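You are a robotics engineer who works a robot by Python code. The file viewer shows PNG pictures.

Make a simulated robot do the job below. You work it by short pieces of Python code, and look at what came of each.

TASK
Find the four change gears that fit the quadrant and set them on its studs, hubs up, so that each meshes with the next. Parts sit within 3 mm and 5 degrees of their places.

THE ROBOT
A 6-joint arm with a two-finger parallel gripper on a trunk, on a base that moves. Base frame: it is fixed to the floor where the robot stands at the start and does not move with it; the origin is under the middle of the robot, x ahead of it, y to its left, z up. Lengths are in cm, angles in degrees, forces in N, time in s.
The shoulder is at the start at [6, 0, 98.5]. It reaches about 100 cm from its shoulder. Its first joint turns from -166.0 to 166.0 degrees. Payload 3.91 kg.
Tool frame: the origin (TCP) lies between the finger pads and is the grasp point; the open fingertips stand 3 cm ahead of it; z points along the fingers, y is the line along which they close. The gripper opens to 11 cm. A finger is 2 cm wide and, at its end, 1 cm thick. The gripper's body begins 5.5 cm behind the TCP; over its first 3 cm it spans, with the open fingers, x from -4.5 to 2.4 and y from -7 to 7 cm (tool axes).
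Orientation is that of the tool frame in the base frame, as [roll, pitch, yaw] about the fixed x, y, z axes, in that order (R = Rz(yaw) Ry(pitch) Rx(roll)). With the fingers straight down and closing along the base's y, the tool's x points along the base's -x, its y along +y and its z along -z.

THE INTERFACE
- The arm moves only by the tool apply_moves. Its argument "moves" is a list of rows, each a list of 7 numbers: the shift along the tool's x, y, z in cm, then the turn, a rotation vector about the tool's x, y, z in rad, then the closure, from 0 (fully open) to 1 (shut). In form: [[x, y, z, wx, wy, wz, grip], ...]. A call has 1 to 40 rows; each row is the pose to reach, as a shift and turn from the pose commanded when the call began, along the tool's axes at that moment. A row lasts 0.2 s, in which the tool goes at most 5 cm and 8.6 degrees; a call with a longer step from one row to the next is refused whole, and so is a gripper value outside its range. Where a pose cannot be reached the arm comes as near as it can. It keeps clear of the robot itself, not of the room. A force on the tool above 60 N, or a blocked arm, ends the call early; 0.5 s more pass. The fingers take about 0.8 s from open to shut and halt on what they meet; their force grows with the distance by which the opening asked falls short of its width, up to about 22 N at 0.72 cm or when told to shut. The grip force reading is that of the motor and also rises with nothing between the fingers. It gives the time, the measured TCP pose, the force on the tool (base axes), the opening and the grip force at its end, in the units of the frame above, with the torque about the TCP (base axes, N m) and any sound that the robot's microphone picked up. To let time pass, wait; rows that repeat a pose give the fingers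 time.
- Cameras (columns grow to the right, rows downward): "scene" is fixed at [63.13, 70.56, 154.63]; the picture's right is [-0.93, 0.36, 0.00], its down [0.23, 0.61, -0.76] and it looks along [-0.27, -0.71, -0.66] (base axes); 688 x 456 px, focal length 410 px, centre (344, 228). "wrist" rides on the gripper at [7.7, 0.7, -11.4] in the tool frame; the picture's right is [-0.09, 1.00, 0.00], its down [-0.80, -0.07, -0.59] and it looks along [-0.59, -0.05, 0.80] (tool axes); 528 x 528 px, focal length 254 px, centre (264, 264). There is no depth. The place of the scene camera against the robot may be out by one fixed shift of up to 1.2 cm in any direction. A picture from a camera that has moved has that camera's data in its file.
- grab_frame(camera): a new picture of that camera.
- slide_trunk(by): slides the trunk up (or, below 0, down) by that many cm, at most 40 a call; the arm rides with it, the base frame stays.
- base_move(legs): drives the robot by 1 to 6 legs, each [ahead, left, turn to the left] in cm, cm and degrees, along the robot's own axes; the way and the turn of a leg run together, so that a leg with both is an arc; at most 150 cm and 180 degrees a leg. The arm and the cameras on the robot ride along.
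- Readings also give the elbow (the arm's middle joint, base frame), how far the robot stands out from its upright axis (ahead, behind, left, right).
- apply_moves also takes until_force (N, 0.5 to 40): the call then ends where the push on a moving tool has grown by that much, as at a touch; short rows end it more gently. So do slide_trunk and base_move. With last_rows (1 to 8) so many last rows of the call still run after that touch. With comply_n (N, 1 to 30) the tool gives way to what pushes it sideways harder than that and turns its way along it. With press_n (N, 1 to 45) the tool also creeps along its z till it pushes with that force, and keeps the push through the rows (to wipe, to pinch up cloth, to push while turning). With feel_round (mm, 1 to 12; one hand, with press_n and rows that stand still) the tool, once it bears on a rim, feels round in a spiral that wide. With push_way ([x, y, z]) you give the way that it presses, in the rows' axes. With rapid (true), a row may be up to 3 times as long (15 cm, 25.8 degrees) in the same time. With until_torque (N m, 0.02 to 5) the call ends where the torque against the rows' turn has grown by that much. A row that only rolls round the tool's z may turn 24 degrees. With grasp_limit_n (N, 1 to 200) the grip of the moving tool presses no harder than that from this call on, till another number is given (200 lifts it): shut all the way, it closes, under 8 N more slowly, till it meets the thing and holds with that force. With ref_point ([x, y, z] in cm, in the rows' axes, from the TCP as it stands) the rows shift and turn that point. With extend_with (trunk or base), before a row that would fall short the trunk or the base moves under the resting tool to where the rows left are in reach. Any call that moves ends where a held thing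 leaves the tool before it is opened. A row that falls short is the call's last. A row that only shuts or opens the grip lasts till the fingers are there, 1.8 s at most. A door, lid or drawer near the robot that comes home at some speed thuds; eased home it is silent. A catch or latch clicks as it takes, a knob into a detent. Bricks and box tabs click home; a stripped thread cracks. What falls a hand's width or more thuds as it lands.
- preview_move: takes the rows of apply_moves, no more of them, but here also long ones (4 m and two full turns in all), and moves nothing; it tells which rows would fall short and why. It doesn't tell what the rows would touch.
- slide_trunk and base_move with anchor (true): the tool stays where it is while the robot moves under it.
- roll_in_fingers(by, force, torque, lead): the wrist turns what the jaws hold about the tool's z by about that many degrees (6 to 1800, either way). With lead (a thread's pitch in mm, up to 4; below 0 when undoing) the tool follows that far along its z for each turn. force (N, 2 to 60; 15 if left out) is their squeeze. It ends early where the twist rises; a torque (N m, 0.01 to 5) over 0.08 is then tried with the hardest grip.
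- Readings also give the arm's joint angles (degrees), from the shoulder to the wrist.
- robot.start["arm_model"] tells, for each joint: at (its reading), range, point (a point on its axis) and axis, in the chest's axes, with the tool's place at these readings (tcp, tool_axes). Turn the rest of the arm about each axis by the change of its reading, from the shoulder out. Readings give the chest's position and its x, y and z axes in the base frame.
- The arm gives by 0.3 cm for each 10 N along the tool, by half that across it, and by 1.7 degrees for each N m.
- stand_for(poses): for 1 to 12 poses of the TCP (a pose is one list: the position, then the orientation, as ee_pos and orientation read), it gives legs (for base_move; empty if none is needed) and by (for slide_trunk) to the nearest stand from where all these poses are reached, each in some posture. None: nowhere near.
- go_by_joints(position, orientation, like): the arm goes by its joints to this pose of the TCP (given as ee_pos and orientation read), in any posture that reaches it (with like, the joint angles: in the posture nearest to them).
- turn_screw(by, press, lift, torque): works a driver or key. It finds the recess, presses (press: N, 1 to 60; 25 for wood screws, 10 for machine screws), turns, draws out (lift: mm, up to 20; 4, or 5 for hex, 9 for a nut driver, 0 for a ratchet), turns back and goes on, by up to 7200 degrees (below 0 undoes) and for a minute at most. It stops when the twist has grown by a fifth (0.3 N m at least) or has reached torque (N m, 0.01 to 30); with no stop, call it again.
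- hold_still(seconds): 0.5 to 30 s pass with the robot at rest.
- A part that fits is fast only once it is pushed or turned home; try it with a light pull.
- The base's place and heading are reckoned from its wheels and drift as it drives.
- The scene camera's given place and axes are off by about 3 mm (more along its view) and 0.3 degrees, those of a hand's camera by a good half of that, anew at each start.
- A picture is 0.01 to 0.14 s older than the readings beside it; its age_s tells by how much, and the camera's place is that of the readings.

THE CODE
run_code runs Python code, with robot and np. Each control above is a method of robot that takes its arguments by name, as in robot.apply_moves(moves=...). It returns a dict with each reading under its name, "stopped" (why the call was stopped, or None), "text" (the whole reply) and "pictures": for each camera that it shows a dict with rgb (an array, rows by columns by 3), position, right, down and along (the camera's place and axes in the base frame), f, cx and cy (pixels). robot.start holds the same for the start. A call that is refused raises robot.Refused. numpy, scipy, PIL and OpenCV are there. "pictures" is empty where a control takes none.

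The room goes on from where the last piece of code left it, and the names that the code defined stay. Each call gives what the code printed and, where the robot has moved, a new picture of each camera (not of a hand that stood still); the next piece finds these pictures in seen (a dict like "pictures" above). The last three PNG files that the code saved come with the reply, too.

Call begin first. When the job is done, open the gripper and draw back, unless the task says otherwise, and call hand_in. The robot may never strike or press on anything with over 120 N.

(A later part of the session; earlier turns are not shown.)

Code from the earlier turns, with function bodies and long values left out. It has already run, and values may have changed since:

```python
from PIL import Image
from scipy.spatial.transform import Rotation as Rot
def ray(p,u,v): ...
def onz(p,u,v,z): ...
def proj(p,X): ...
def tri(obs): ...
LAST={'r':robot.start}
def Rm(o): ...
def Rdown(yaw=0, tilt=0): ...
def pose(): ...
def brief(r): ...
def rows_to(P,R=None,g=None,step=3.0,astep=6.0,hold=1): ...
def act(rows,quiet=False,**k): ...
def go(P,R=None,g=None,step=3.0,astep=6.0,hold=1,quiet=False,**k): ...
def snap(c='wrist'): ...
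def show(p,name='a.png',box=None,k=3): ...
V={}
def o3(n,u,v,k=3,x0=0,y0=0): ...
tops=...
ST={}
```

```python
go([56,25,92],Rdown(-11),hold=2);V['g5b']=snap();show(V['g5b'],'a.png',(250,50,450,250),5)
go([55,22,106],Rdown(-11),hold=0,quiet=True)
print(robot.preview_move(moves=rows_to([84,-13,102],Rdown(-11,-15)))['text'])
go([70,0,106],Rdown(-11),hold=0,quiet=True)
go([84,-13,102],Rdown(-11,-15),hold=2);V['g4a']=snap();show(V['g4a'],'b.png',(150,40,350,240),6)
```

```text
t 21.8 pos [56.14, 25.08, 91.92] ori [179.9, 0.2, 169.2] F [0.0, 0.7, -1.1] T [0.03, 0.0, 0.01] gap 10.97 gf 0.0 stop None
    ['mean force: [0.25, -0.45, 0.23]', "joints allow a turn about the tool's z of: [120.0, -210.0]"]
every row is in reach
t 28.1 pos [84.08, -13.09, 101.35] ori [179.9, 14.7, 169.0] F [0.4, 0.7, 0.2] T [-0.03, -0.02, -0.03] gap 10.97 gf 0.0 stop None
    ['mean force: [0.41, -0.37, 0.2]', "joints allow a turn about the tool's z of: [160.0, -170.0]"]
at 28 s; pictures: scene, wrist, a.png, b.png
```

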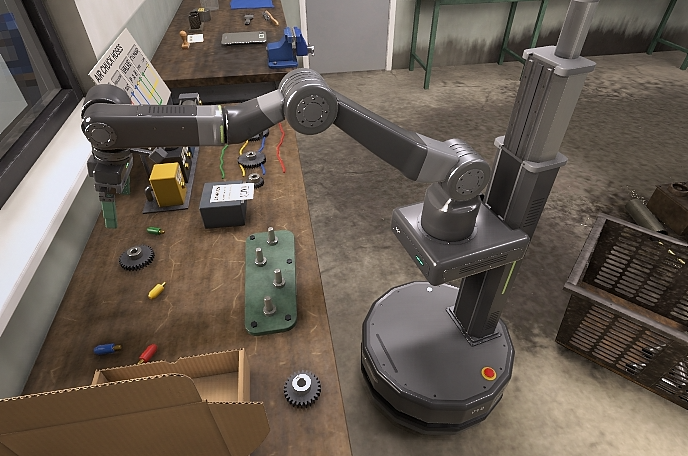

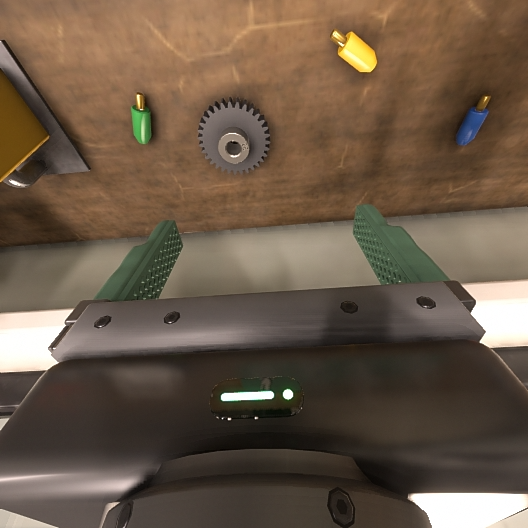

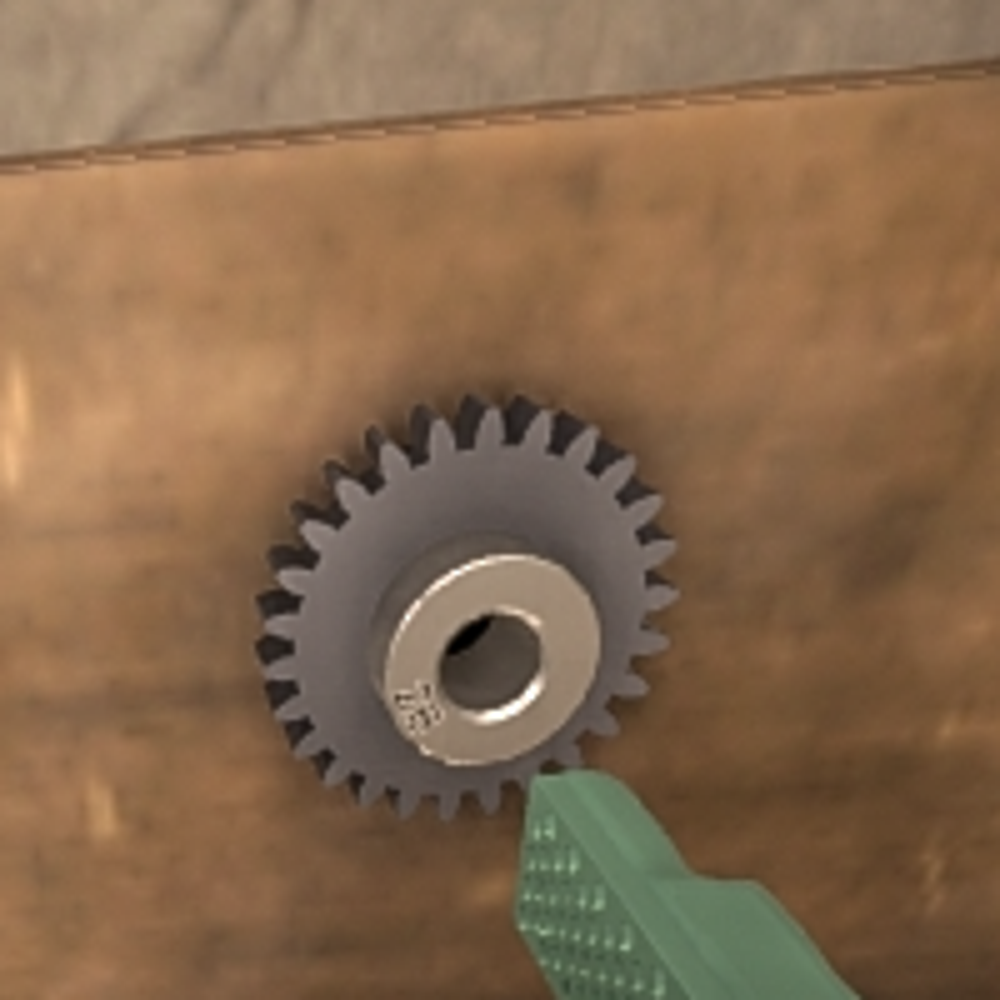

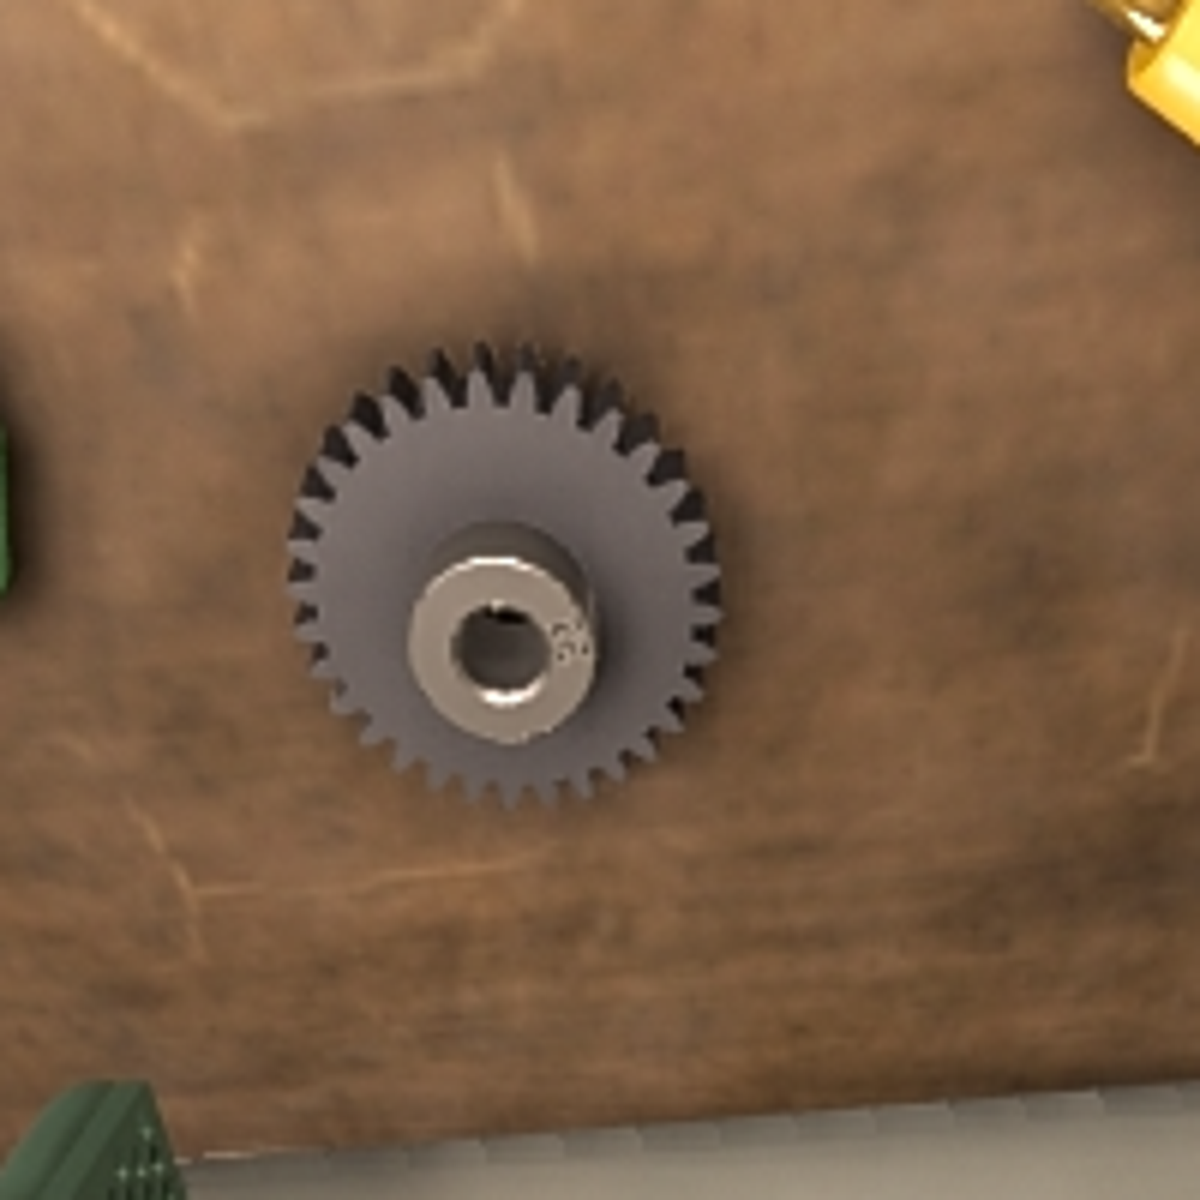

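```python
go([84,-15,92],Rdown(-11,-12),hold=2);V['g4b']=snap()
go([83,-10,92],Rdown(-11,-12),hold=2);V['g4c']=snap()
go([75,-10,106],Rdown(-11,-5),hold=0,quiet=True)
go([54,-35,106],Rdown(-11),hold=0,quiet=True)
go([52,-44,96],Rdown(-11),hold=2);V['r1']=snap()
go([49,-55,94],Rdown(-11),hold=2);V['r2']=snap()
go([46,-68,94],Rdown(-11),hold=2);V['r3']=snap()
show(V['g4b'],'a.png',(150,60,350,260),5)
show(V['r2'],'b.png',(0,40,528,280),3)
show(V['r3'],'c.png',(100,40,428,280),4)
```

```text
t 29.6 pos [84.03, -14.9, 92.2] ori [179.7, 12.3, 168.9] F [0.2, 0.7, -0.2] T [0.01, 0.03, -0.03] gap 10.97 gf 0.1 stop None
    ['mean force: [0.1, 0.14, -0.29]', "joints allow a turn about the tool's z of: [160.0, -170.0]"]
t 30.6 pos [82.86, -10.23, 92.3] ori [-179.7, 11.7, 168.9] F [0.1, -0.3, 0.6] T [-0.01, -0.02, -0.02] gap 10.97 gf 0.0 stop None
    ['mean force: [-0.39, 0.77, 0.05]', "joints allow a turn about the tool's z of: [160.0, -180.0]"]
t 37.7 pos [52.14, -44.15, 95.88] ori [-179.5, -0.4, 168.9] F [-0.5, -0.2, -0.2] T [0.01, 0.0, -0.04] gap 10.97 gf 0.0 stop None
    ['mean force: [-0.03, -0.15, -0.27]', "joints allow a turn about the tool's z of: [190.0, -140.0]"]
t 39.0 pos [48.86, -55.26, 93.86] ori [179.9, 0.0, 168.8] F [-0.3, 0.4, 0.7] T [0.03, 0.0, 0.01] gap 10.97 gf 0.0 stop None
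    ['mean force: [-0.37, -0.49, -0.09]', "joints allow a turn about the tool's z of: [200.0, -130.0]"]
t 40.6 pos [46.4, -66.37, 93.99] ori [180.0, 0.0, 168.8] F [-0.5, 0.0, -0.2] T [0.01, -0.01, -0.03] gap 10.97 gf 0.2 stop None
    ['out of reach, approached as far as the arm can: row 5 (row 5: joint 3 at its end (1 is at the shoulder); short by 1.8 cm and 0.0 degrees)', "joints allow a turn about the tool's z of: [210.0, -130.0]"]
at 41 s; pictures: scene, wrist, a.png, b.png, c.png
```

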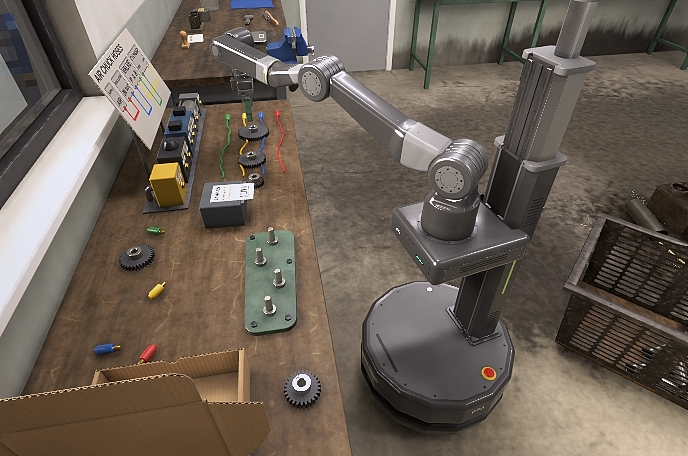

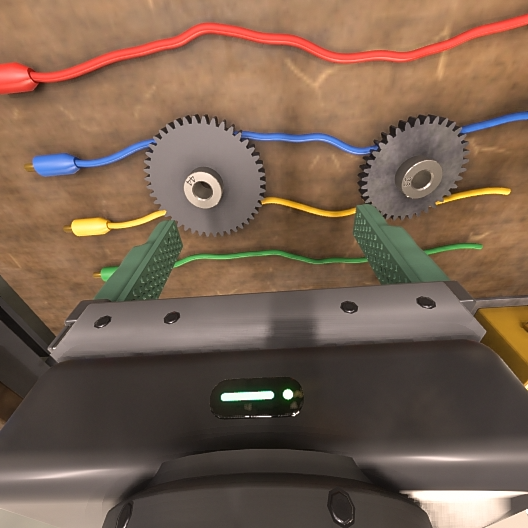

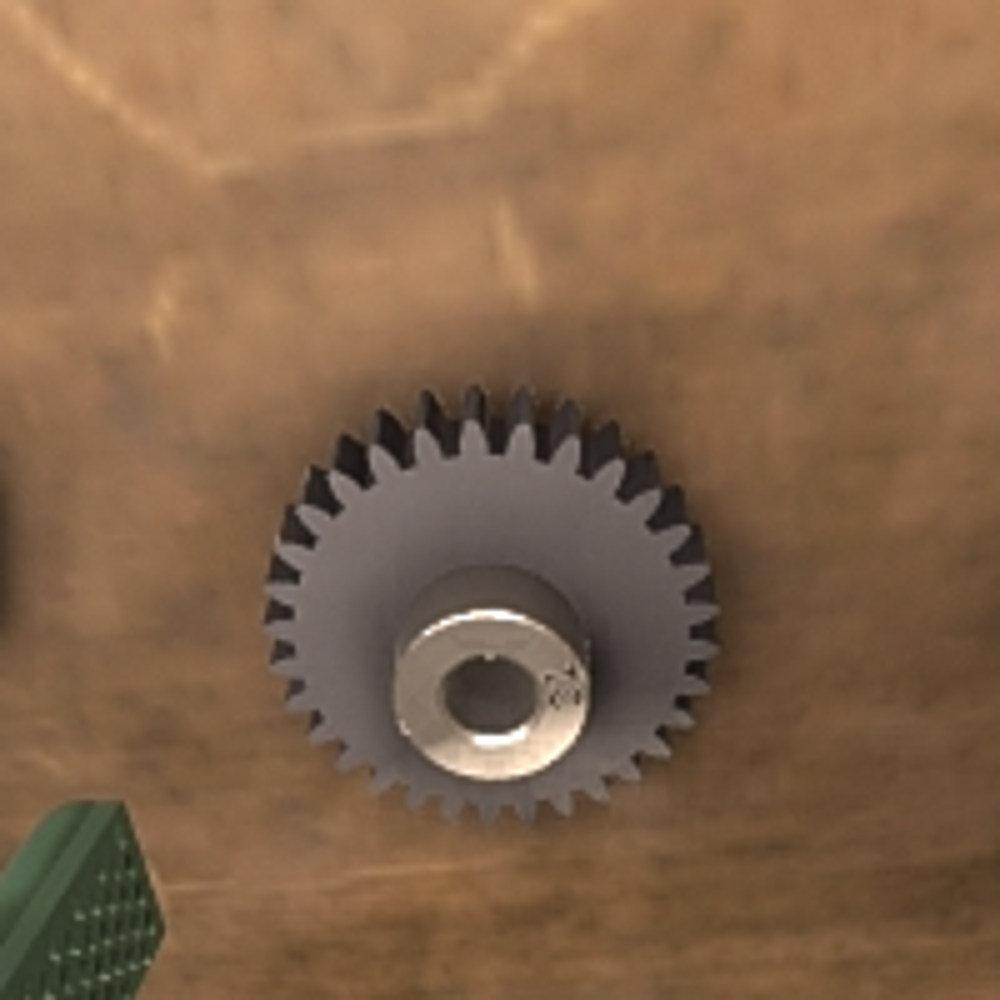

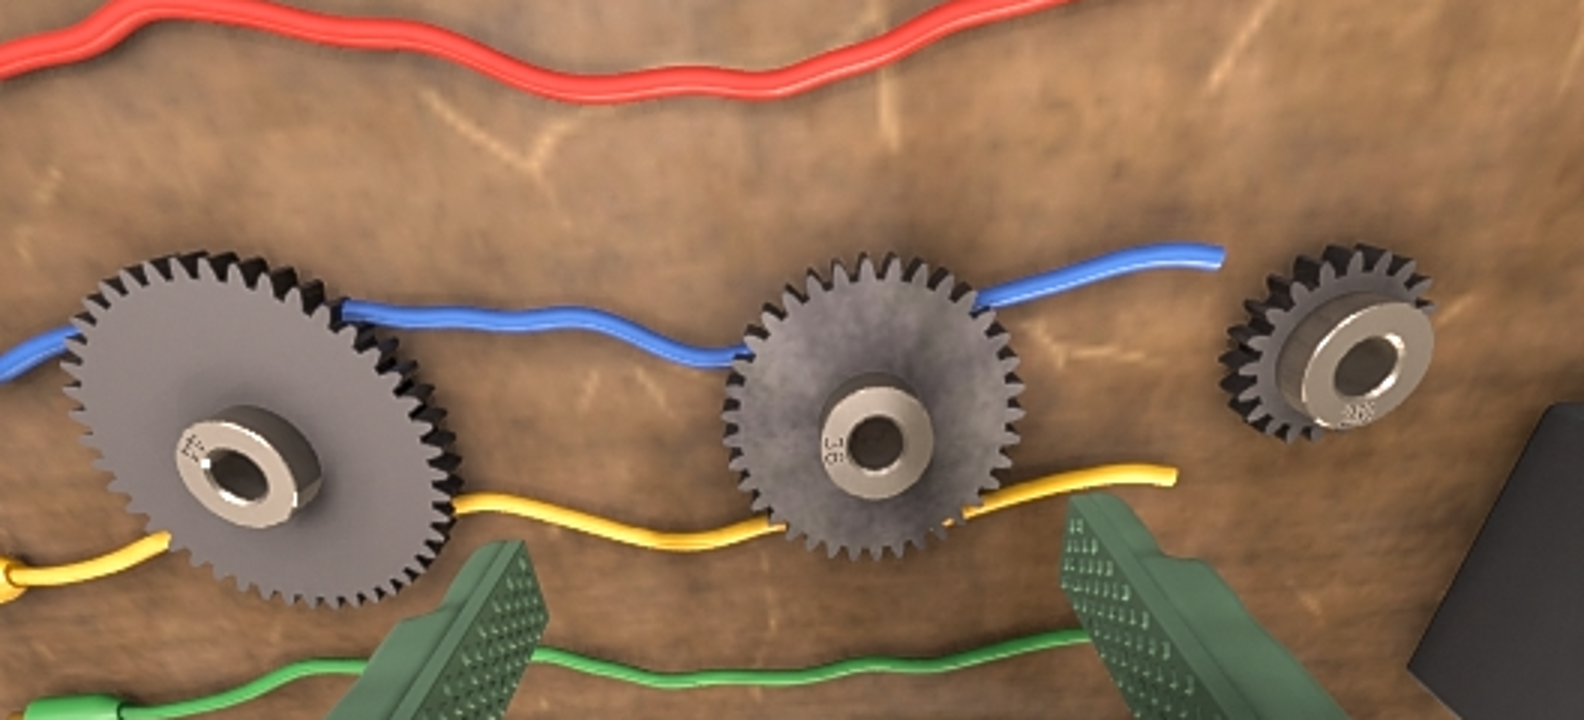

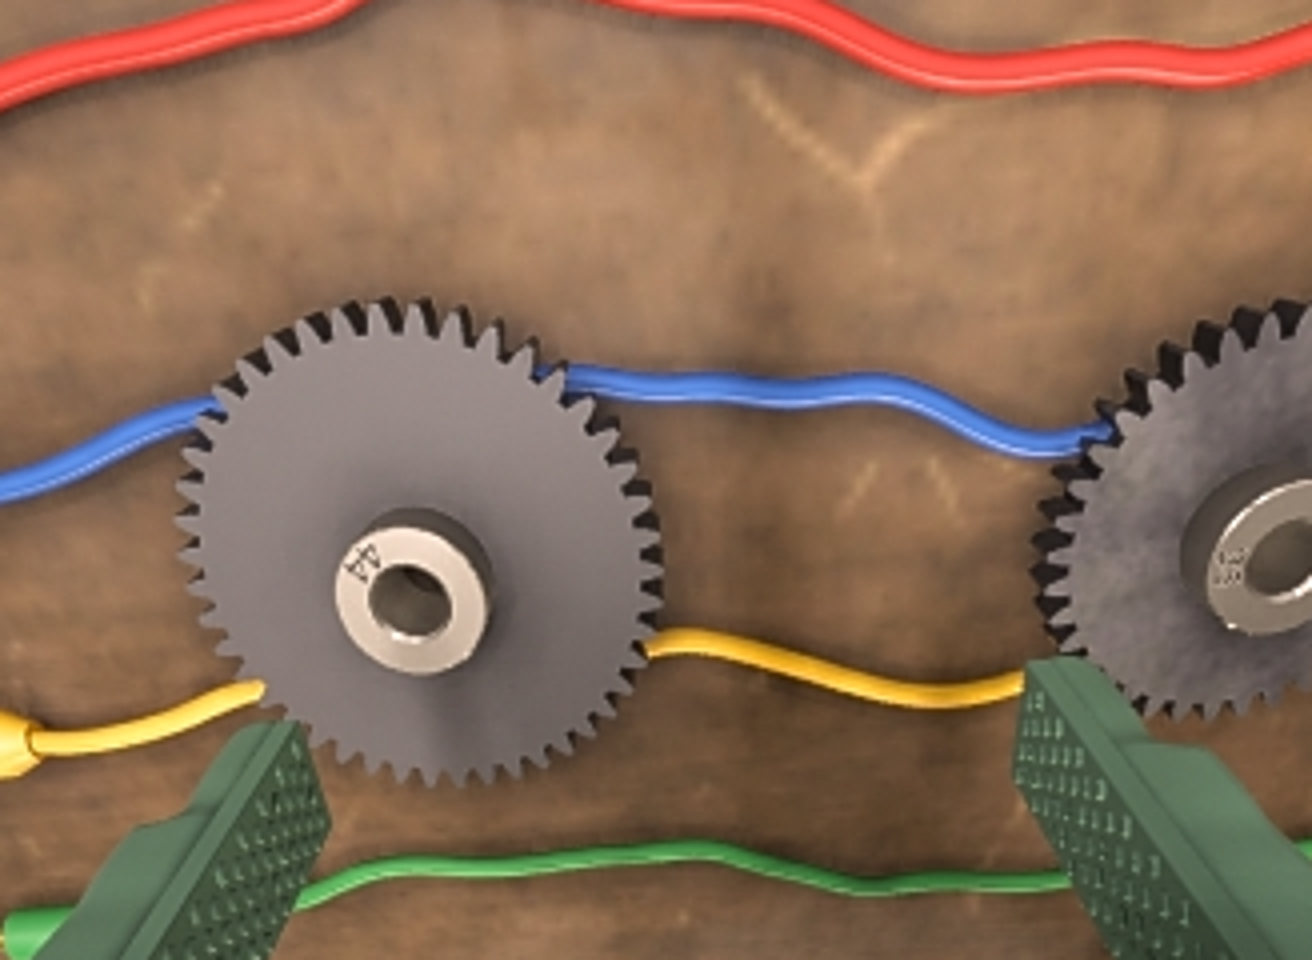

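```python
from scipy.ndimage import map_coordinates
def samp(p,X,ch=None):
    uv=proj(p,X); im=p['rgb'].astype(float)
    if ch is not None: return map_coordinates(ch,[uv[...,1]-0.5,uv[...,0]-0.5],order=1,mode='nearest')
    return np.stack([map_coordinates(im[...,c],[uv[...,1]-0.5,uv[...,0]-0.5],order=3,mode='nearest') for c in range(3)],-1)
def top(p,c,z,half=6.5,ppc=50):
    # picture: up = +x, left = +y
    n=int(2*half*ppc); t=(np.arange(n)+0.5)/ppc-half
    yy,xx=np.meshgrid(c[1]-t,c[0]-t)
    return np.clip(samp(p,np.stack([xx,yy,np.full_like(xx,z)],-1)),0,255).astype(np.uint8)
hub={}
hub['g5']=tri([o3('g5a',641,816,6,164,60),o3('g5b',493,660,5,250,50)])
hub['g4']=tri([o3('g4a',503,650,6,150,40),o3('g4b',492,694,5,150,60)])
hub['g1']=tri([o3('r2',237,474,3,0,40),o3('r3',412,600,4,100,40)])
hub['g2']=tri([o3('r2',877,443,3,0,40),(V['r3'],422,179)])
hub['g3']=tri([o3('r2',1370,366,3,0,40),o3('card',108,364,4,100,0)])
for k,v in hub.items(): print(k,v[0].round(2),v[1])
print('tooth g5',tri([o3('g5a',622,543,6,164,60),o3('g5b',492,408,5,250,50)]))
ims=[top(V[n],hub[g][0],81.9,6.5,40) for g,n in [('g1','r3'),('g2','r2'),('g3','r1'),('g4','g4b'),('g5','g5a'),('g5','g5b')]]
Image.fromarray(np.vstack([np.hstack(ims[:3]),np.hstack(ims[3:])])).save('a.png')
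```

```text
g5 [57.21 31.9  83.21] [array([0.1, 0.7]), array([-0.1, -0.8])]
g4 [ 86.55 -16.69  82.84] [array([-0.3,  0.1]), array([ 0.4, -0.1])]
g1 [ 45.58 -71.87  82.74] [array([0. , 0.2]), array([-0. , -0.2])]
g2 [ 50.08 -52.72  82.84] [array([-0. , -0.2]), array([-0. ,  0.2])]
g3 [ 51.72 -39.    83.03] [array([ 0.2, -0.5]), array([0. , 0.4])]
tooth g5 (array([53.89966974, 32.56940067, 81.64512489]), [array([0.2, 0.9]), array([-0.1, -1. ])])
at 41 s; pictures: a.png
```

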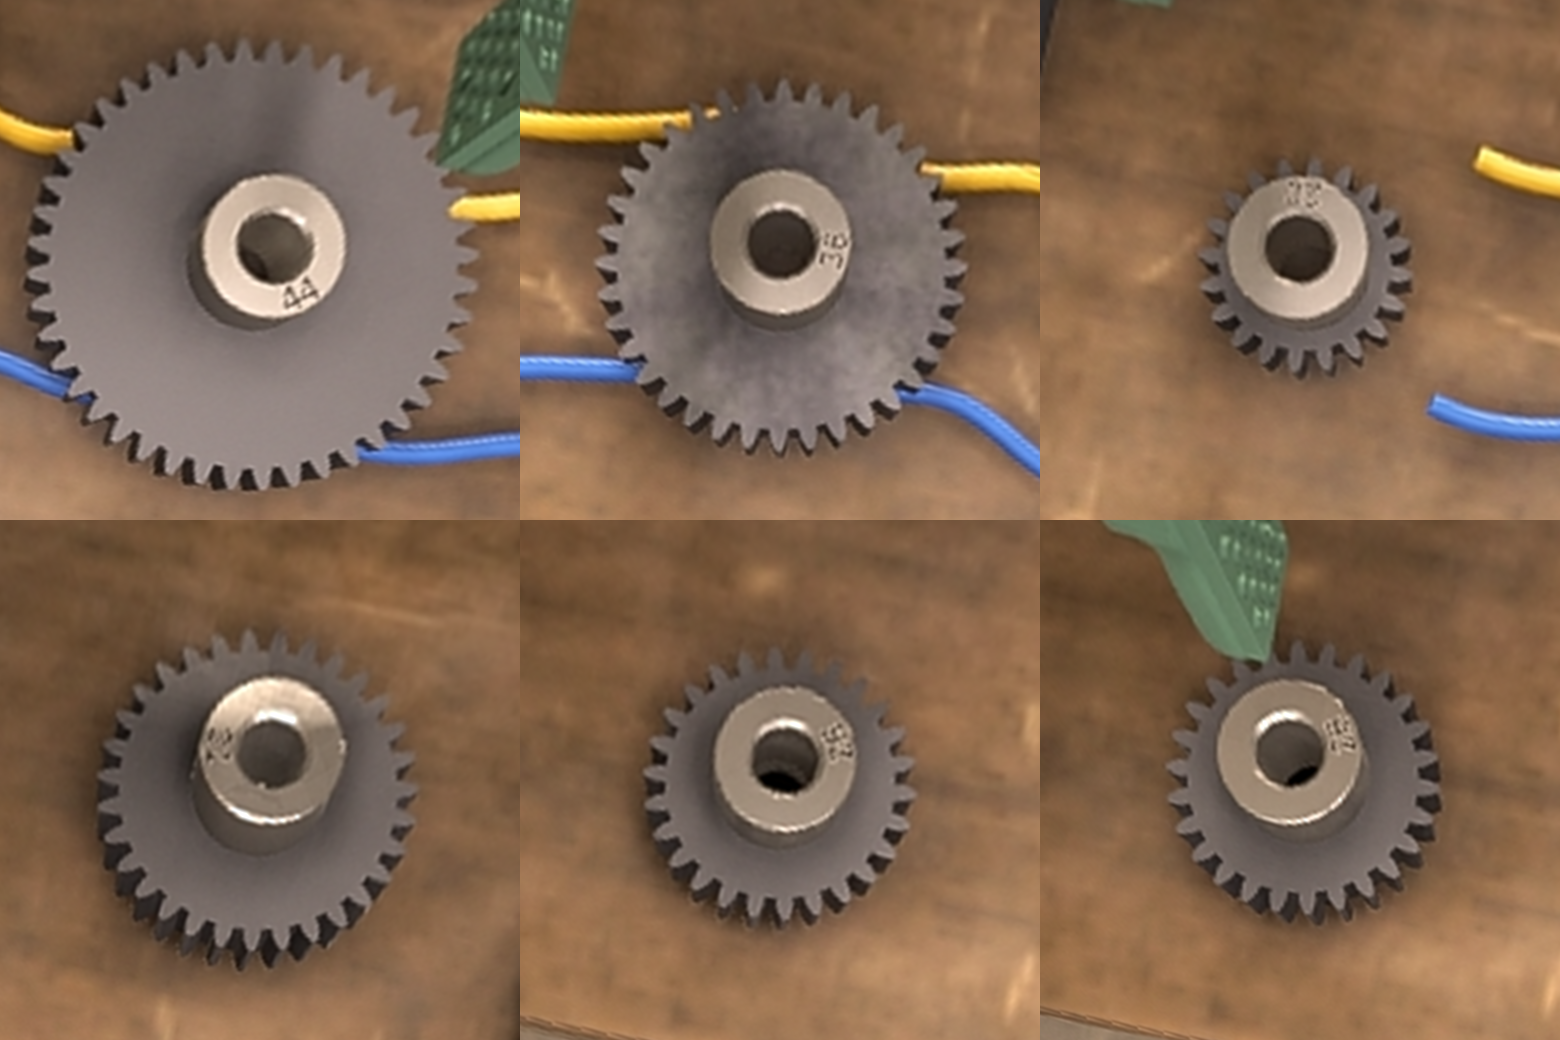

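```python
from scipy.optimize import minimize
def gearmask(p):
    im=p['rgb'].astype(float)
    return im
def ring(p,c,z,r,n=720,ch=None):
    a=np.arange(n)*2*np.pi/n
    X=np.stack([c[0]+r*np.cos(a),c[1]+r*np.sin(a),np.full(n,z)],-1)
    return a,samp(p,X,ch)
def blue(p): 
    im=p['rgb'].astype(float); return np.clip(im[...,2],0,150)
for g,n,r in [('g1','r3',5.4),('g2','r2',4.45),('g3','r1',2.5),('g4','g4b',3.8),('g4','g4a',3.8),('g5','g5a',3.2),('g5','g5b',3.2)]:
    p=V[n];ch=blue(p);best=None
    for dx in np.arange(-.4,.41,.1):
      for dy in np.arange(-.4,.41,.1):
        for rr in (r-.1,r,r+.1):
            a,v=ring(p,hub[g][0][:2]+[dx,dy],81.6,rr,ch=ch)
            F=np.abs(np.fft.rfft(v))/len(v);k=15+np.argmax(F[15:60])
            if best is None or F[k]>best[0]: best=(F[k],k,dx,dy,rr,np.argsort(-F[15:60])[:3]+15,np.sort(F[15:60])[::-1][:3].round(1))
    print(g,n,best)
```

```text
g1 r3 (np.float64(20.685299439562566), np.int64(44), np.float64(-1.1102230246251565e-16), np.float64(0.09999999999999987), 5.300000000000001, array([44, 45, 43]), array([20.7,  5.7,  5.6]))
g2 r2 (np.float64(20.61216414926768), np.int64(36), np.float64(-1.1102230246251565e-16), np.float64(-1.1102230246251565e-16), 4.3500000000000005, array([36, 37, 35]), array([20.6,  5.4,  3.3]))
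g3 r1 (np.float64(17.06117890439972), np.int64(20), np.float64(-1.1102230246251565e-16), np.float64(-0.10000000000000009), 2.4, array([20, 21, 19]), array([17.1,  5.1,  2.7]))
g4 g4b (np.float64(16.446444098495963), np.int64(31), np.float64(-0.10000000000000009), np.float64(-1.1102230246251565e-16), 3.8, array([31, 30, 32]), array([16.4,  5.8,  2.2]))
g4 g4a (np.float64(16.928524541856998), np.int64(31), np.float64(-0.10000000000000009), np.float64(0.09999999999999987), 3.8, array([31, 30, 32]), array([16.9,  7. ,  2.3]))
g5 g5a (np.float64(17.30783409733372), np.int64(26), np.float64(-1.1102230246251565e-16), np.float64(-1.1102230246251565e-16), 3.1, array([26, 25, 27]), array([17.3,  7.8,  2.8]))
g5 g5b (np.float64(17.675607935249236), np.int64(26), np.float64(0.19999999999999984), np.float64(-1.1102230246251565e-16), 3.1, array([26, 27, 52]), array([17.7,  3.8,  3.8]))
at 41 s; pictures: none, as the robot has not moved
```

```python
p,R=pose()
go([44,-50,103],Rdown(-11),hold=0,quiet=True)
go([50,-10,106],Rdown(-11),hold=1)
r=robot.base_move(legs=[[-3,-15,0]]);LAST['r']=r;print(r['text'])
```

```text
t 46.3 pos [50.17, -10.19, 105.99] ori [-179.9, 0.1, 169.3] F [0.7, -0.1, 0.4] T [0.0, 0.01, -0.02] gap 10.97 gf 0.0 stop None
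    ["joints allow a turn about the tool's z of: [160.0, -170.0]"]
clock: 48.0
ee_pos: [47.1, -25.18, 105.91]
orientation: [-179.9, 0.1, 169.2]
ft_force: [0.3, -0.1, 0.3]
ft_torque: [-0.04, -0.05, 0.02]
finger_gap: 10.97
grip_force: 0.1
joint angles: [4.6, 21.5, 0.0, 83.1, -0.1, 75.3, 6.1]
elbow: [13.82, -15.73, 140.23]
trunk travel left (down, up): [-40.0, 14.0]
robot x, y, heading: [-3.19, -14.92, -0.0]
stands out: [54.9, 28.0, 28.0, 28.0]
chest position: [-2.91, -15.02, 98.48]
chest axes: [[1.0, -0.0006, -0.0008], [0.0006, 1.0, 0.0003], [0.0008, -0.0003, 1.0]]
at 48 s; pictures: scene, wrist
```

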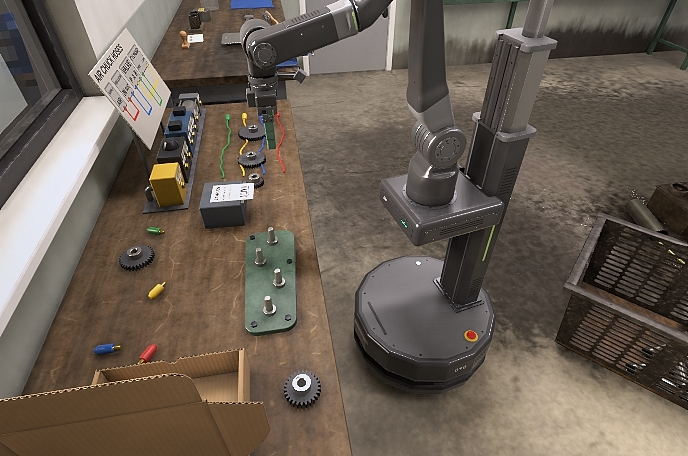

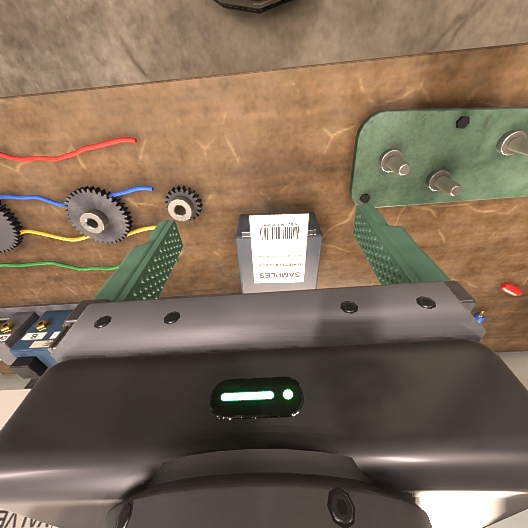

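```python
def look(name=None,wait=0.5):
    if wait:
        r=robot.hold_still(seconds=wait);LAST['r']=r
    rr=robot.grab_frame(camera='wrist');p=dict(rr['pictures']['wrist'])
    p['tp'],p['tR']=pose();p['gap']=LAST['r']['finger_gap'];p['j']=LAST['r']['joint angles']
    if name: V[name]=p
    return p
C=np.array([56,1.5])
plan=[(-11,0,-6,96),(-11,2,6,96),(-11,3,0,103),(35,0,0,99),(80,0,0,99),(120,0,0,101),(35,3,0,104),(-55,0,0,99),(-100,0,0,99),(-140,0,0,101),(-70,3,0,104),(-11,-3,0,98)]
CAL=[]
for i,(yw,a,b,z) in enumerate(plan):
    Rz=Rot.from_euler('z',yw,degrees=True).as_matrix()
    P=np.r_[C,z]+Rz@np.array([a+2,b,0])
    rows=rows_to(P,Rdown(yw),astep=8)
    t=robot.preview_move(moves=rows)['text']
    if 'every row' not in t: print(i,t);continue
    act(rows,quiet=True);p=look('c%d'%i);CAL.append('c%d'%i)
    Rc=np.array([p['right'],p['down'],p['along']]).T
    print(i,p['tp'],(p['tR'].T@(p['position']-p['tp'])).round(2),Rot.from_matrix(p['tR'].T@Rc).as_rotvec(degrees=True).round(2),p['j'])
ims=[V[n]['rgb'][:300] for n in CAL]
while len(ims)%3: ims.append(ims[0]*0)
Image.fromarray(np.vstack([np.hstack(ims[i:i+3]) for i in range(0,len(ims),3)])).save('a.png')
```

```text
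0 [56.66 -4.72 96.23] [  7.67   0.87 -11.38] [-27.7  -30.15  91.47] [-17.8, 38.5, 0.0, 74.2, -0.2, 67.2, 28.6]
1 [61.31  6.88 95.81] [  7.67   0.6  -11.4 ] [-27.67 -30.11  91.35] [-26.4, 47.6, 0.0, 58.5, 0.1, 73.6, 37.6]
2 [ 61.18   0.15 102.93] [  7.76   0.88 -11.36] [-27.48 -30.25  91.29] [-20.8, 41.5, 0.0, 57.3, 0.0, 81.0, 31.6]
3 [57.53  2.73 99.18] [  7.51   0.8  -11.38] [-27.5  -30.04  91.46] [-24.6, 39.9, 0.0, 66.6, -0.2, 73.7, -10.6]
4 [56.17  3.33 99.04] [  7.37   0.58 -11.4 ] [-27.53 -30.11  91.52] [-25.6, 38.7, 0.0, 68.9, 0.3, 72.4, -54.3]
5 [ 55.28   3.36 100.89] [  7.54   0.71 -11.39] [-27.6  -30.19  91.48] [-26.2, 36.4, 0.0, 69.4, -0.1, 74.3, -93.8]
6 [ 59.91   4.47 103.92] [  7.58   0.82 -11.41] [-27.71 -30.1   91.36] [-25.2, 41.1, 0.0, 56.4, -0.3, 82.4, -9.9]
7 [57.12 -0.33 98.99] [  7.9    0.96 -11.51] [-27.59 -30.19  91.35] [-21.8, 38.4, 0.0, 69.2, 0.3, 72.3, 76.5]
8 [55.81 -0.24 99.07] [  7.84   0.52 -11.39] [-27.56 -30.02  91.53] [-22.3, 36.8, 0.0, 71.9, 0.2, 71.4, 122.0]
9 [ 54.45   0.15 100.83] [  7.82   0.59 -11.52] [-27.42 -30.25  91.49] [-23.5, 34.1, 0.0, 73.0, -0.1, 72.5, 163.6]
10 [ 57.58  -3.14 104.17] [  7.67   0.82 -11.6 ] [-27.58 -30.05  91.52] [-18.8, 35.5, 0.0, 65.1, 0.1, 79.5, 88.8]
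11 [55.2   1.61 98.22] [  7.83   0.68 -11.16] [-27.53 -30.37  91.61] [-24.5, 37.3, 0.0, 73.0, 0.0, 69.7, 35.3]
at 78 s; pictures: scene, wrist, a.png
```

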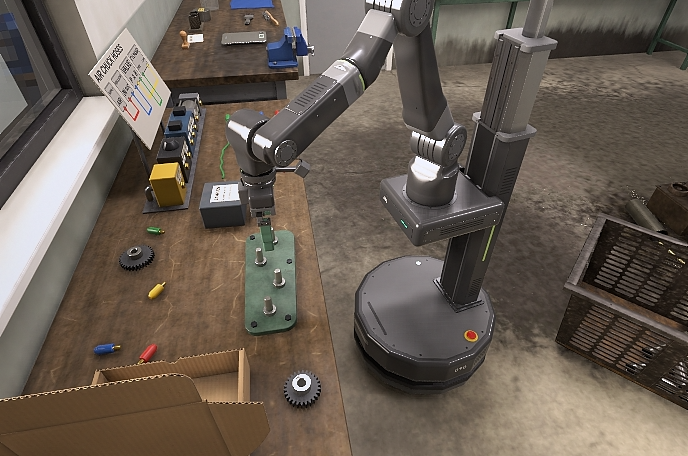

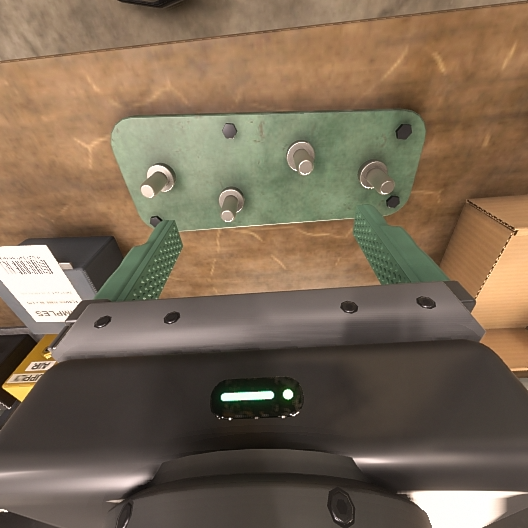

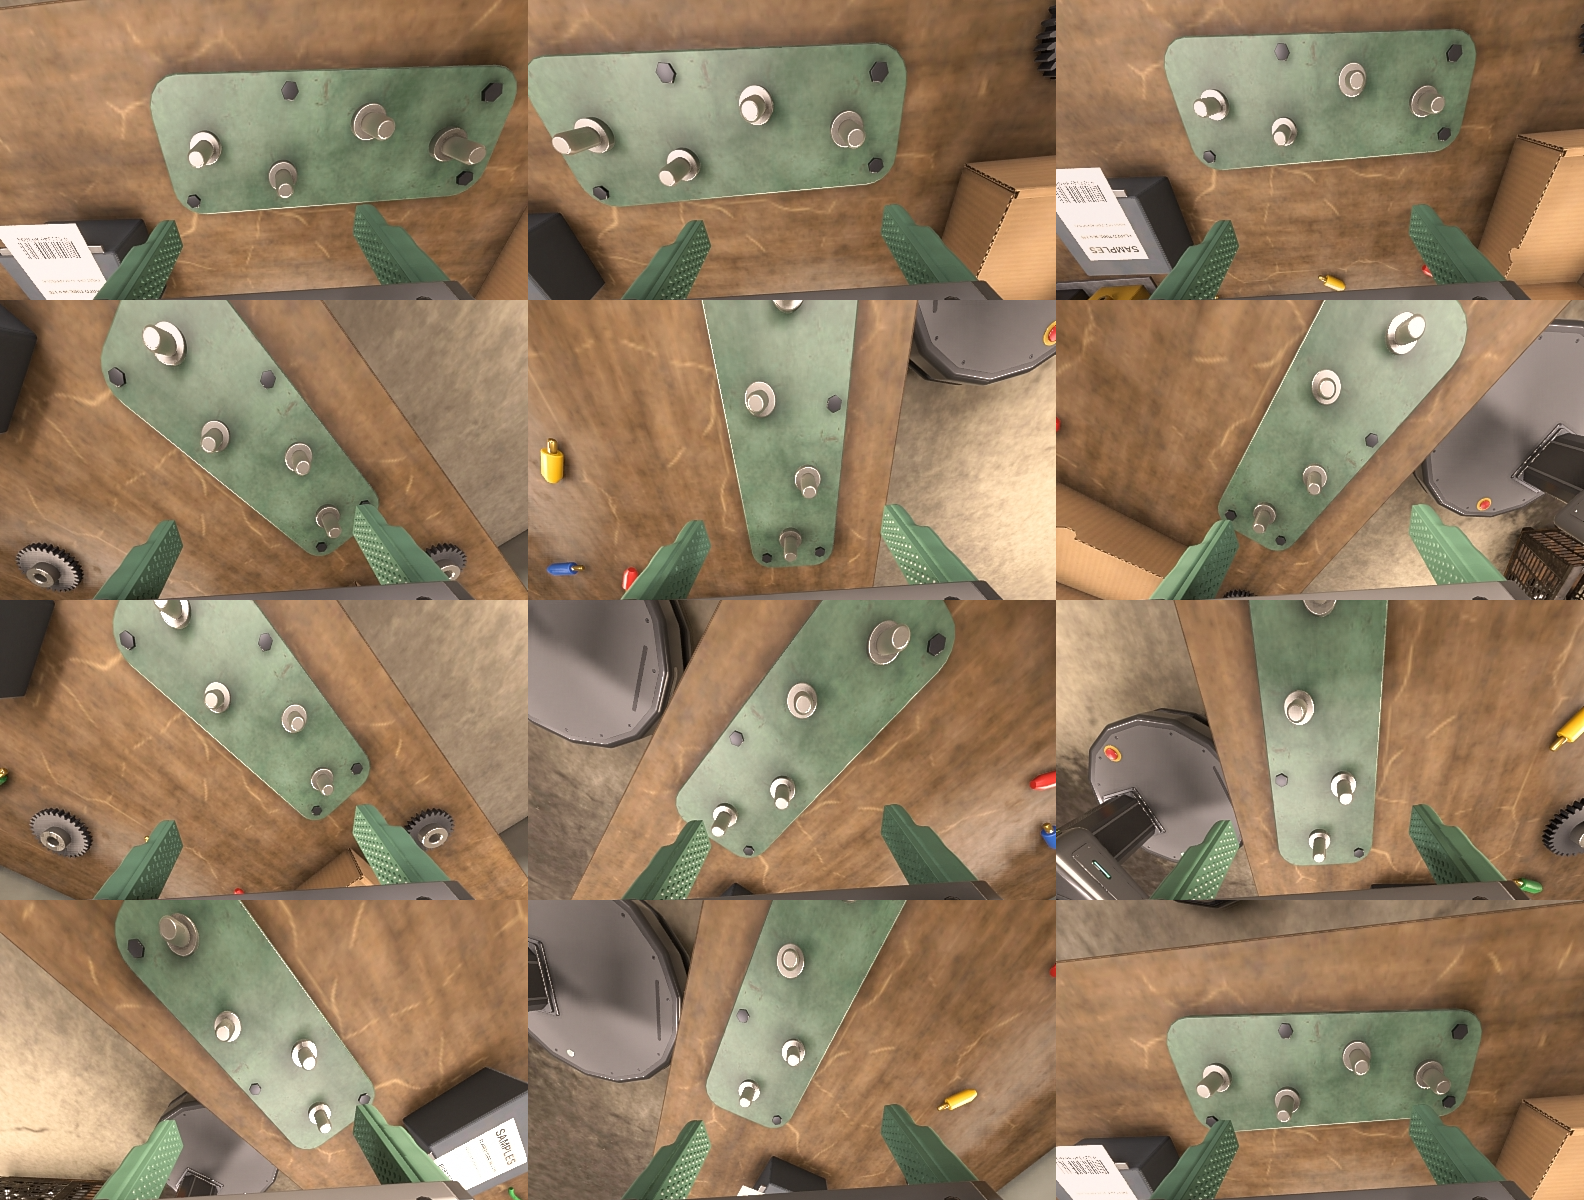

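```python
print(tri([(V['c0'],197,158.5),(V['c3'],157,37),(V['c2'],1202-1056,107)]))
print(tri([(V['c0'],478.5,154),(V['c7'],901-528,37),(V['c2'],1438-1056,104)]))
rowsI=[]
for k in range(1,5):
    rowsI.append(np.hstack([top(V[n],ST[k],86.3,1.3,50) for n in CAL]))
Image.fromarray(np.vstack(rowsI)).save('a.png')
```

```text
(array([52.90126967, -8.93443984, 86.17101749]), [array([ 1. , -1.5]), array([-1.9,  0.9]), array([-0.4, -0.5])])
(array([58.84331419, 12.59584803, 86.14340677]), [array([-0.6,  1. ]), array([-1.7, -1.1]), array([0.6, 0.7])])
at 78 s; pictures: a.png
```

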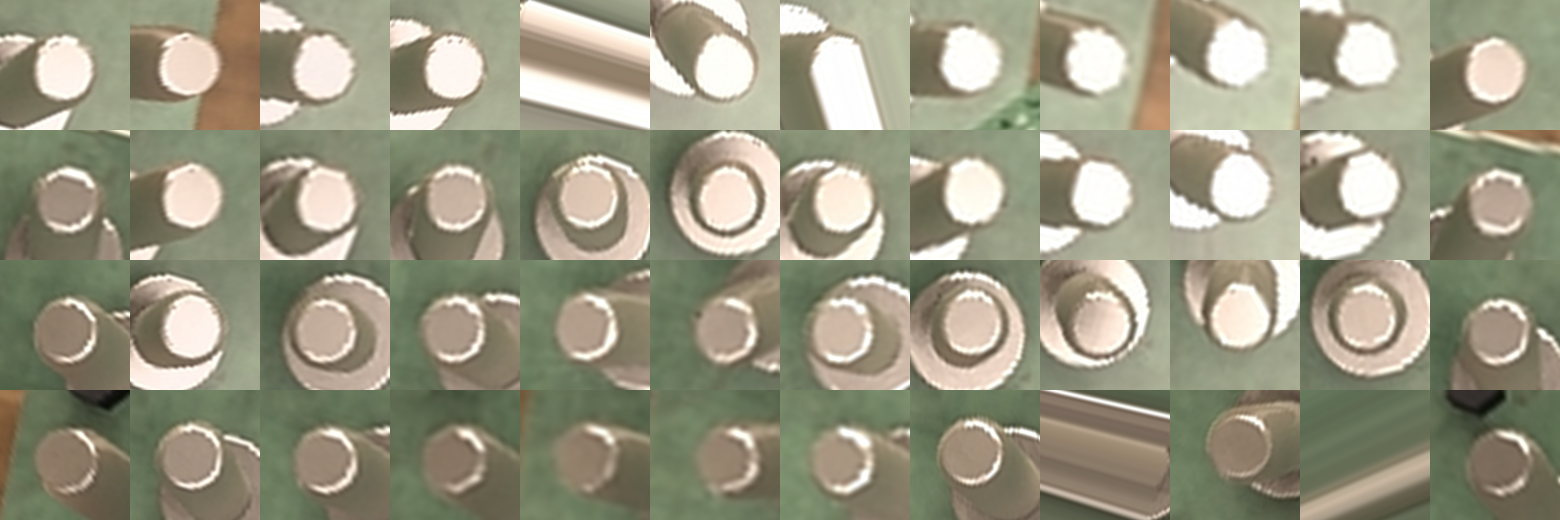

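```python
from scipy.optimize import least_squares
from scipy.ndimage import gaussian_filter
def circfit(p,c,z,r,sign=1,ch=None,rng=0.45,dr=0.09,n=72,mask=None):
    if ch is None: ch=np.log(p['rgb'][...,0].astype(float)+20)
    a=np.arange(n)*2*np.pi/n;u=np.stack([np.cos(a),np.sin(a)],-1)
    def sc(x):
        Xi=np.c_[x[:2]+u*(x[2]-dr),np.full(n,z)];Xo=np.c_[x[:2]+u*(x[2]+dr),np.full(n,z)]
        d=sign*(samp(p,Xi,ch)-samp(p,Xo,ch))
        return -np.mean(np.tanh(d*2.5))
    g=np.arange(-rng,rng+.01,0.05)
    b=min(((sc(np.array([c[0]+i,c[1]+j,r])),i,j) for i in g for j in g))
    x0=np.array([c[0]+b[1],c[1]+b[2],r])
    o=minimize(sc,x0,method='Nelder-Mead',options=dict(initial_simplex=np.vstack([x0,x0+np.eye(3)*0.04]),xatol=1e-3,fatol=1e-5))
    return o.x,-o.fun
OBS=[]
for n in CAL:
    p=V[n]
    for k in range(1,5):
        uv=proj(p,ST[k])
        if uv[1]<16: continue
        x,q=circfit(p,ST[k],86.3,0.63)
        OBS.append((n,k,proj(p,[x[0],x[1],86.3]),q,x[2]))
print(np.round([o[3] for o in OBS],2),np.round([o[4] for o in OBS],2))
def corr(p,m):
    Rc=np.array([p['right'],p['down'],p['along']]).T
    R2=Rc@Rot.from_rotvec(m[3:6]).as_matrix()
    q=dict(p);q['position']=np.array(p['position'])+Rc@m[:3];q['right'],q['down'],q['along']=R2.T
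    if len(m)>6: q['f']=p['f']*(1+m[6])
    return q
def res(x):
    m=x[:6];P=x[6:].reshape(4,3);cs={n:corr(V[n],m) for n in CAL}
    r=[proj(cs[n],P[k-1])-uv for n,k,uv,q,_ in OBS]
    return np.r_[np.ravel(r)/0.3,m[:3]/0.2,m[3:]/np.radians(0.2)]
o=least_squares(res,np.r_[np.zeros(6),np.ravel([ST[k] for k in range(1,5)])],loss='soft_l1')
M=o.x[:6];SP=o.x[6:].reshape(4,3)
print(M[:3].round(3),np.degrees(M[3:]).round(3));print(SP.round(3));print(np.linalg.norm(np.diff(SP[:,:2],axis=0),axis=1))
rr=(o.fun[:-6]*0.3).reshape(-1,2);print('rms',rr.std(0))
for n in CAL: print(n,[tuple(rr[i].round(2).tolist()) for i,ob in enumerate(OBS) if ob[0]==n])
print(np.sqrt(np.diag(np.linalg.inv(o.jac.T@o.jac))).round(4))
```

```text
[0.85 0.81 0.79 0.66 0.82 0.86 0.87 0.83 0.8  0.85 0.8  0.78 0.83 0.81
 0.82 0.63 0.75 0.77 0.51 0.75 0.88 0.76 0.59 0.82 0.76 0.69 0.74 0.84
 0.79 0.83 0.69 0.79 0.78 0.63 0.74 0.84 0.63 0.71 0.83 0.83 0.83 0.81
 0.82 0.66] [0.6  0.65 0.66 0.66 0.6  0.61 0.59 0.67 0.6  0.61 0.63 0.66 0.59 0.64
 0.66 0.65 0.61 0.65 0.67 0.59 0.6  0.65 0.65 0.6  0.64 0.65 0.62 0.62
 0.6  0.67 0.61 0.61 0.59 0.61 0.6  0.6  0.67 0.61 0.61 0.62 0.61 0.64
 0.66 0.67]
[0.017 0.066 0.072] [ 0.097 -0.238 -0.033]
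[[53.093 -9.23  86.135]
 [57.598 -2.897 86.083]
 [55.068  5.485 86.048]
 [59.002 12.515 85.98 ]]
[7.77134537 8.7559073  8.05537419]
rms [0.65045242 0.59136847]
c0 [(-0.0, 0.02), (0.31, 0.05), (0.11, 0.16), (-0.0, 0.33)]
c1 [(0.26, -0.12), (0.15, -0.24), (0.2, 0.18), (-0.09, -0.09)]
c2 [(0.4, 0.34), (0.69, 0.73), (0.99, 0.83), (0.85, 1.01)]
c3 [(-0.25, -0.95), (0.01, -0.74), (-0.26, -0.81), (-0.19, -0.46)]
c4 [(-0.06, -1.25), (0.34, -1.21), (0.14, -1.15)]
c5 [(-0.15, 0.03), (-0.91, 0.16), (-0.71, 0.12), (-0.8, -0.04)]
c6 [(-0.78, -0.14), (-0.55, -0.42), (-0.35, 0.04)]
c7 [(-0.58, -0.07), (-0.2, -0.1), (-0.11, -0.1), (-0.27, -0.27)]
c8 [(0.71, 1.22), (1.19, 0.74), (1.15, 0.76)]
c9 [(-0.06, 0.93), (-0.03, 0.3), (-0.22, 0.24), (-0.18, 0.23)]
c10 [(-0.71, -0.52), (-0.55, -0.74), (-0.74, -1.11)]
c11 [(0.96, 0.25), (1.42, 0.21), (1.34, -0.06), (1.8, 0.08)]
[0.0582 0.1358 0.1755 0.0017 0.0021 0.0015 0.02   0.0249 0.2248 0.0148
 0.0177 0.2244 0.0146 0.0151 0.224  0.0223 0.0239 0.2257]
at 78 s; pictures: none, as the robot has not moved
```

```python
def res2(x):
    m=x[:6];P=x[6:18].reshape(4,3);D=x[18:].reshape(-1,6)
    cs={n:corr(corr(V[n],m),D[i]) for i,n in enumerate(CAL)}
    r=[proj(cs[n],P[k-1])-uv for n,k,uv,q,_ in OBS]
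    return np.r_[np.ravel(r)/0.15,m[:3]/0.2,m[3:]/np.radians(0.2),np.ravel(D[:,:3])/0.06,np.ravel(D[:,3:])/np.radians(0.1),(P[:,2]-P[:,2].mean())/0.01]
o=least_squares(res2,np.r_[M,np.ravel(SP),np.zeros(6*len(CAL))],loss='soft_l1')
M=o.x[:6];SP=o.x[6:18].reshape(4,3);D=o.x[18:].reshape(-1,6)
print(M[:3].round(3),np.degrees(M[3:]).round(3));print(SP.round(3));print(np.linalg.norm(np.diff(SP[:,:2],axis=0),axis=1))
print('rms',(o.fun[:2*len(OBS)]*0.15).std(),D[:,:3].std(0),np.degrees(D[:,3:]).std(0))
CS={n:corr(corr(V[n],M),D[i]) for i,n in enumerate(CAL)}
go([52,-20,104],Rdown(-11),hold=0,quiet=True)
go([52,-52,98],Rdown(-11),hold=1);p=look('a36_1')
go([50.1,-52.7,90],Rdown(-11),g=0.5,hold=3);p=look('a36_2')
show(p,'a.png',(130,60,410,300),5)
```

```text
[-0.087  0.044  0.032] [-0.003  0.007 -0.01 ]
[[53.127 -9.201 86.159]
 [57.586 -2.887 86.162]
 [55.05   5.472 86.164]
 [58.941 12.464 86.159]]
[7.72921728 8.73504388 8.00194836]
rms 0.07478149580829278 [0.04153615 0.03926261 0.02528355] [0.04639213 0.04935282 0.03987073]
t 83.3 pos [51.92, -51.93, 98.13] ori [-179.9, 0.1, 168.6] F [0.1, 0.6, -0.2] T [0.02, -0.01, -0.02] gap 10.97 gf 0.1 stop None
    ["joints allow a turn about the tool's z of: [190.0, -150.0]"]
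t 85.2 pos [50.02, -52.63, 89.99] ori [179.9, -0.1, 169.2] F [0.1, -0.5, 0.1] T [-0.03, 0.0, -0.02] gap 5.43 gf 0.0 stop None
    ['mean force: [0.05, 0.04, -0.25]', "joints allow a turn about the tool's z of: [190.0, -150.0]"]
at 86 s; pictures: scene, wrist, a.png
```

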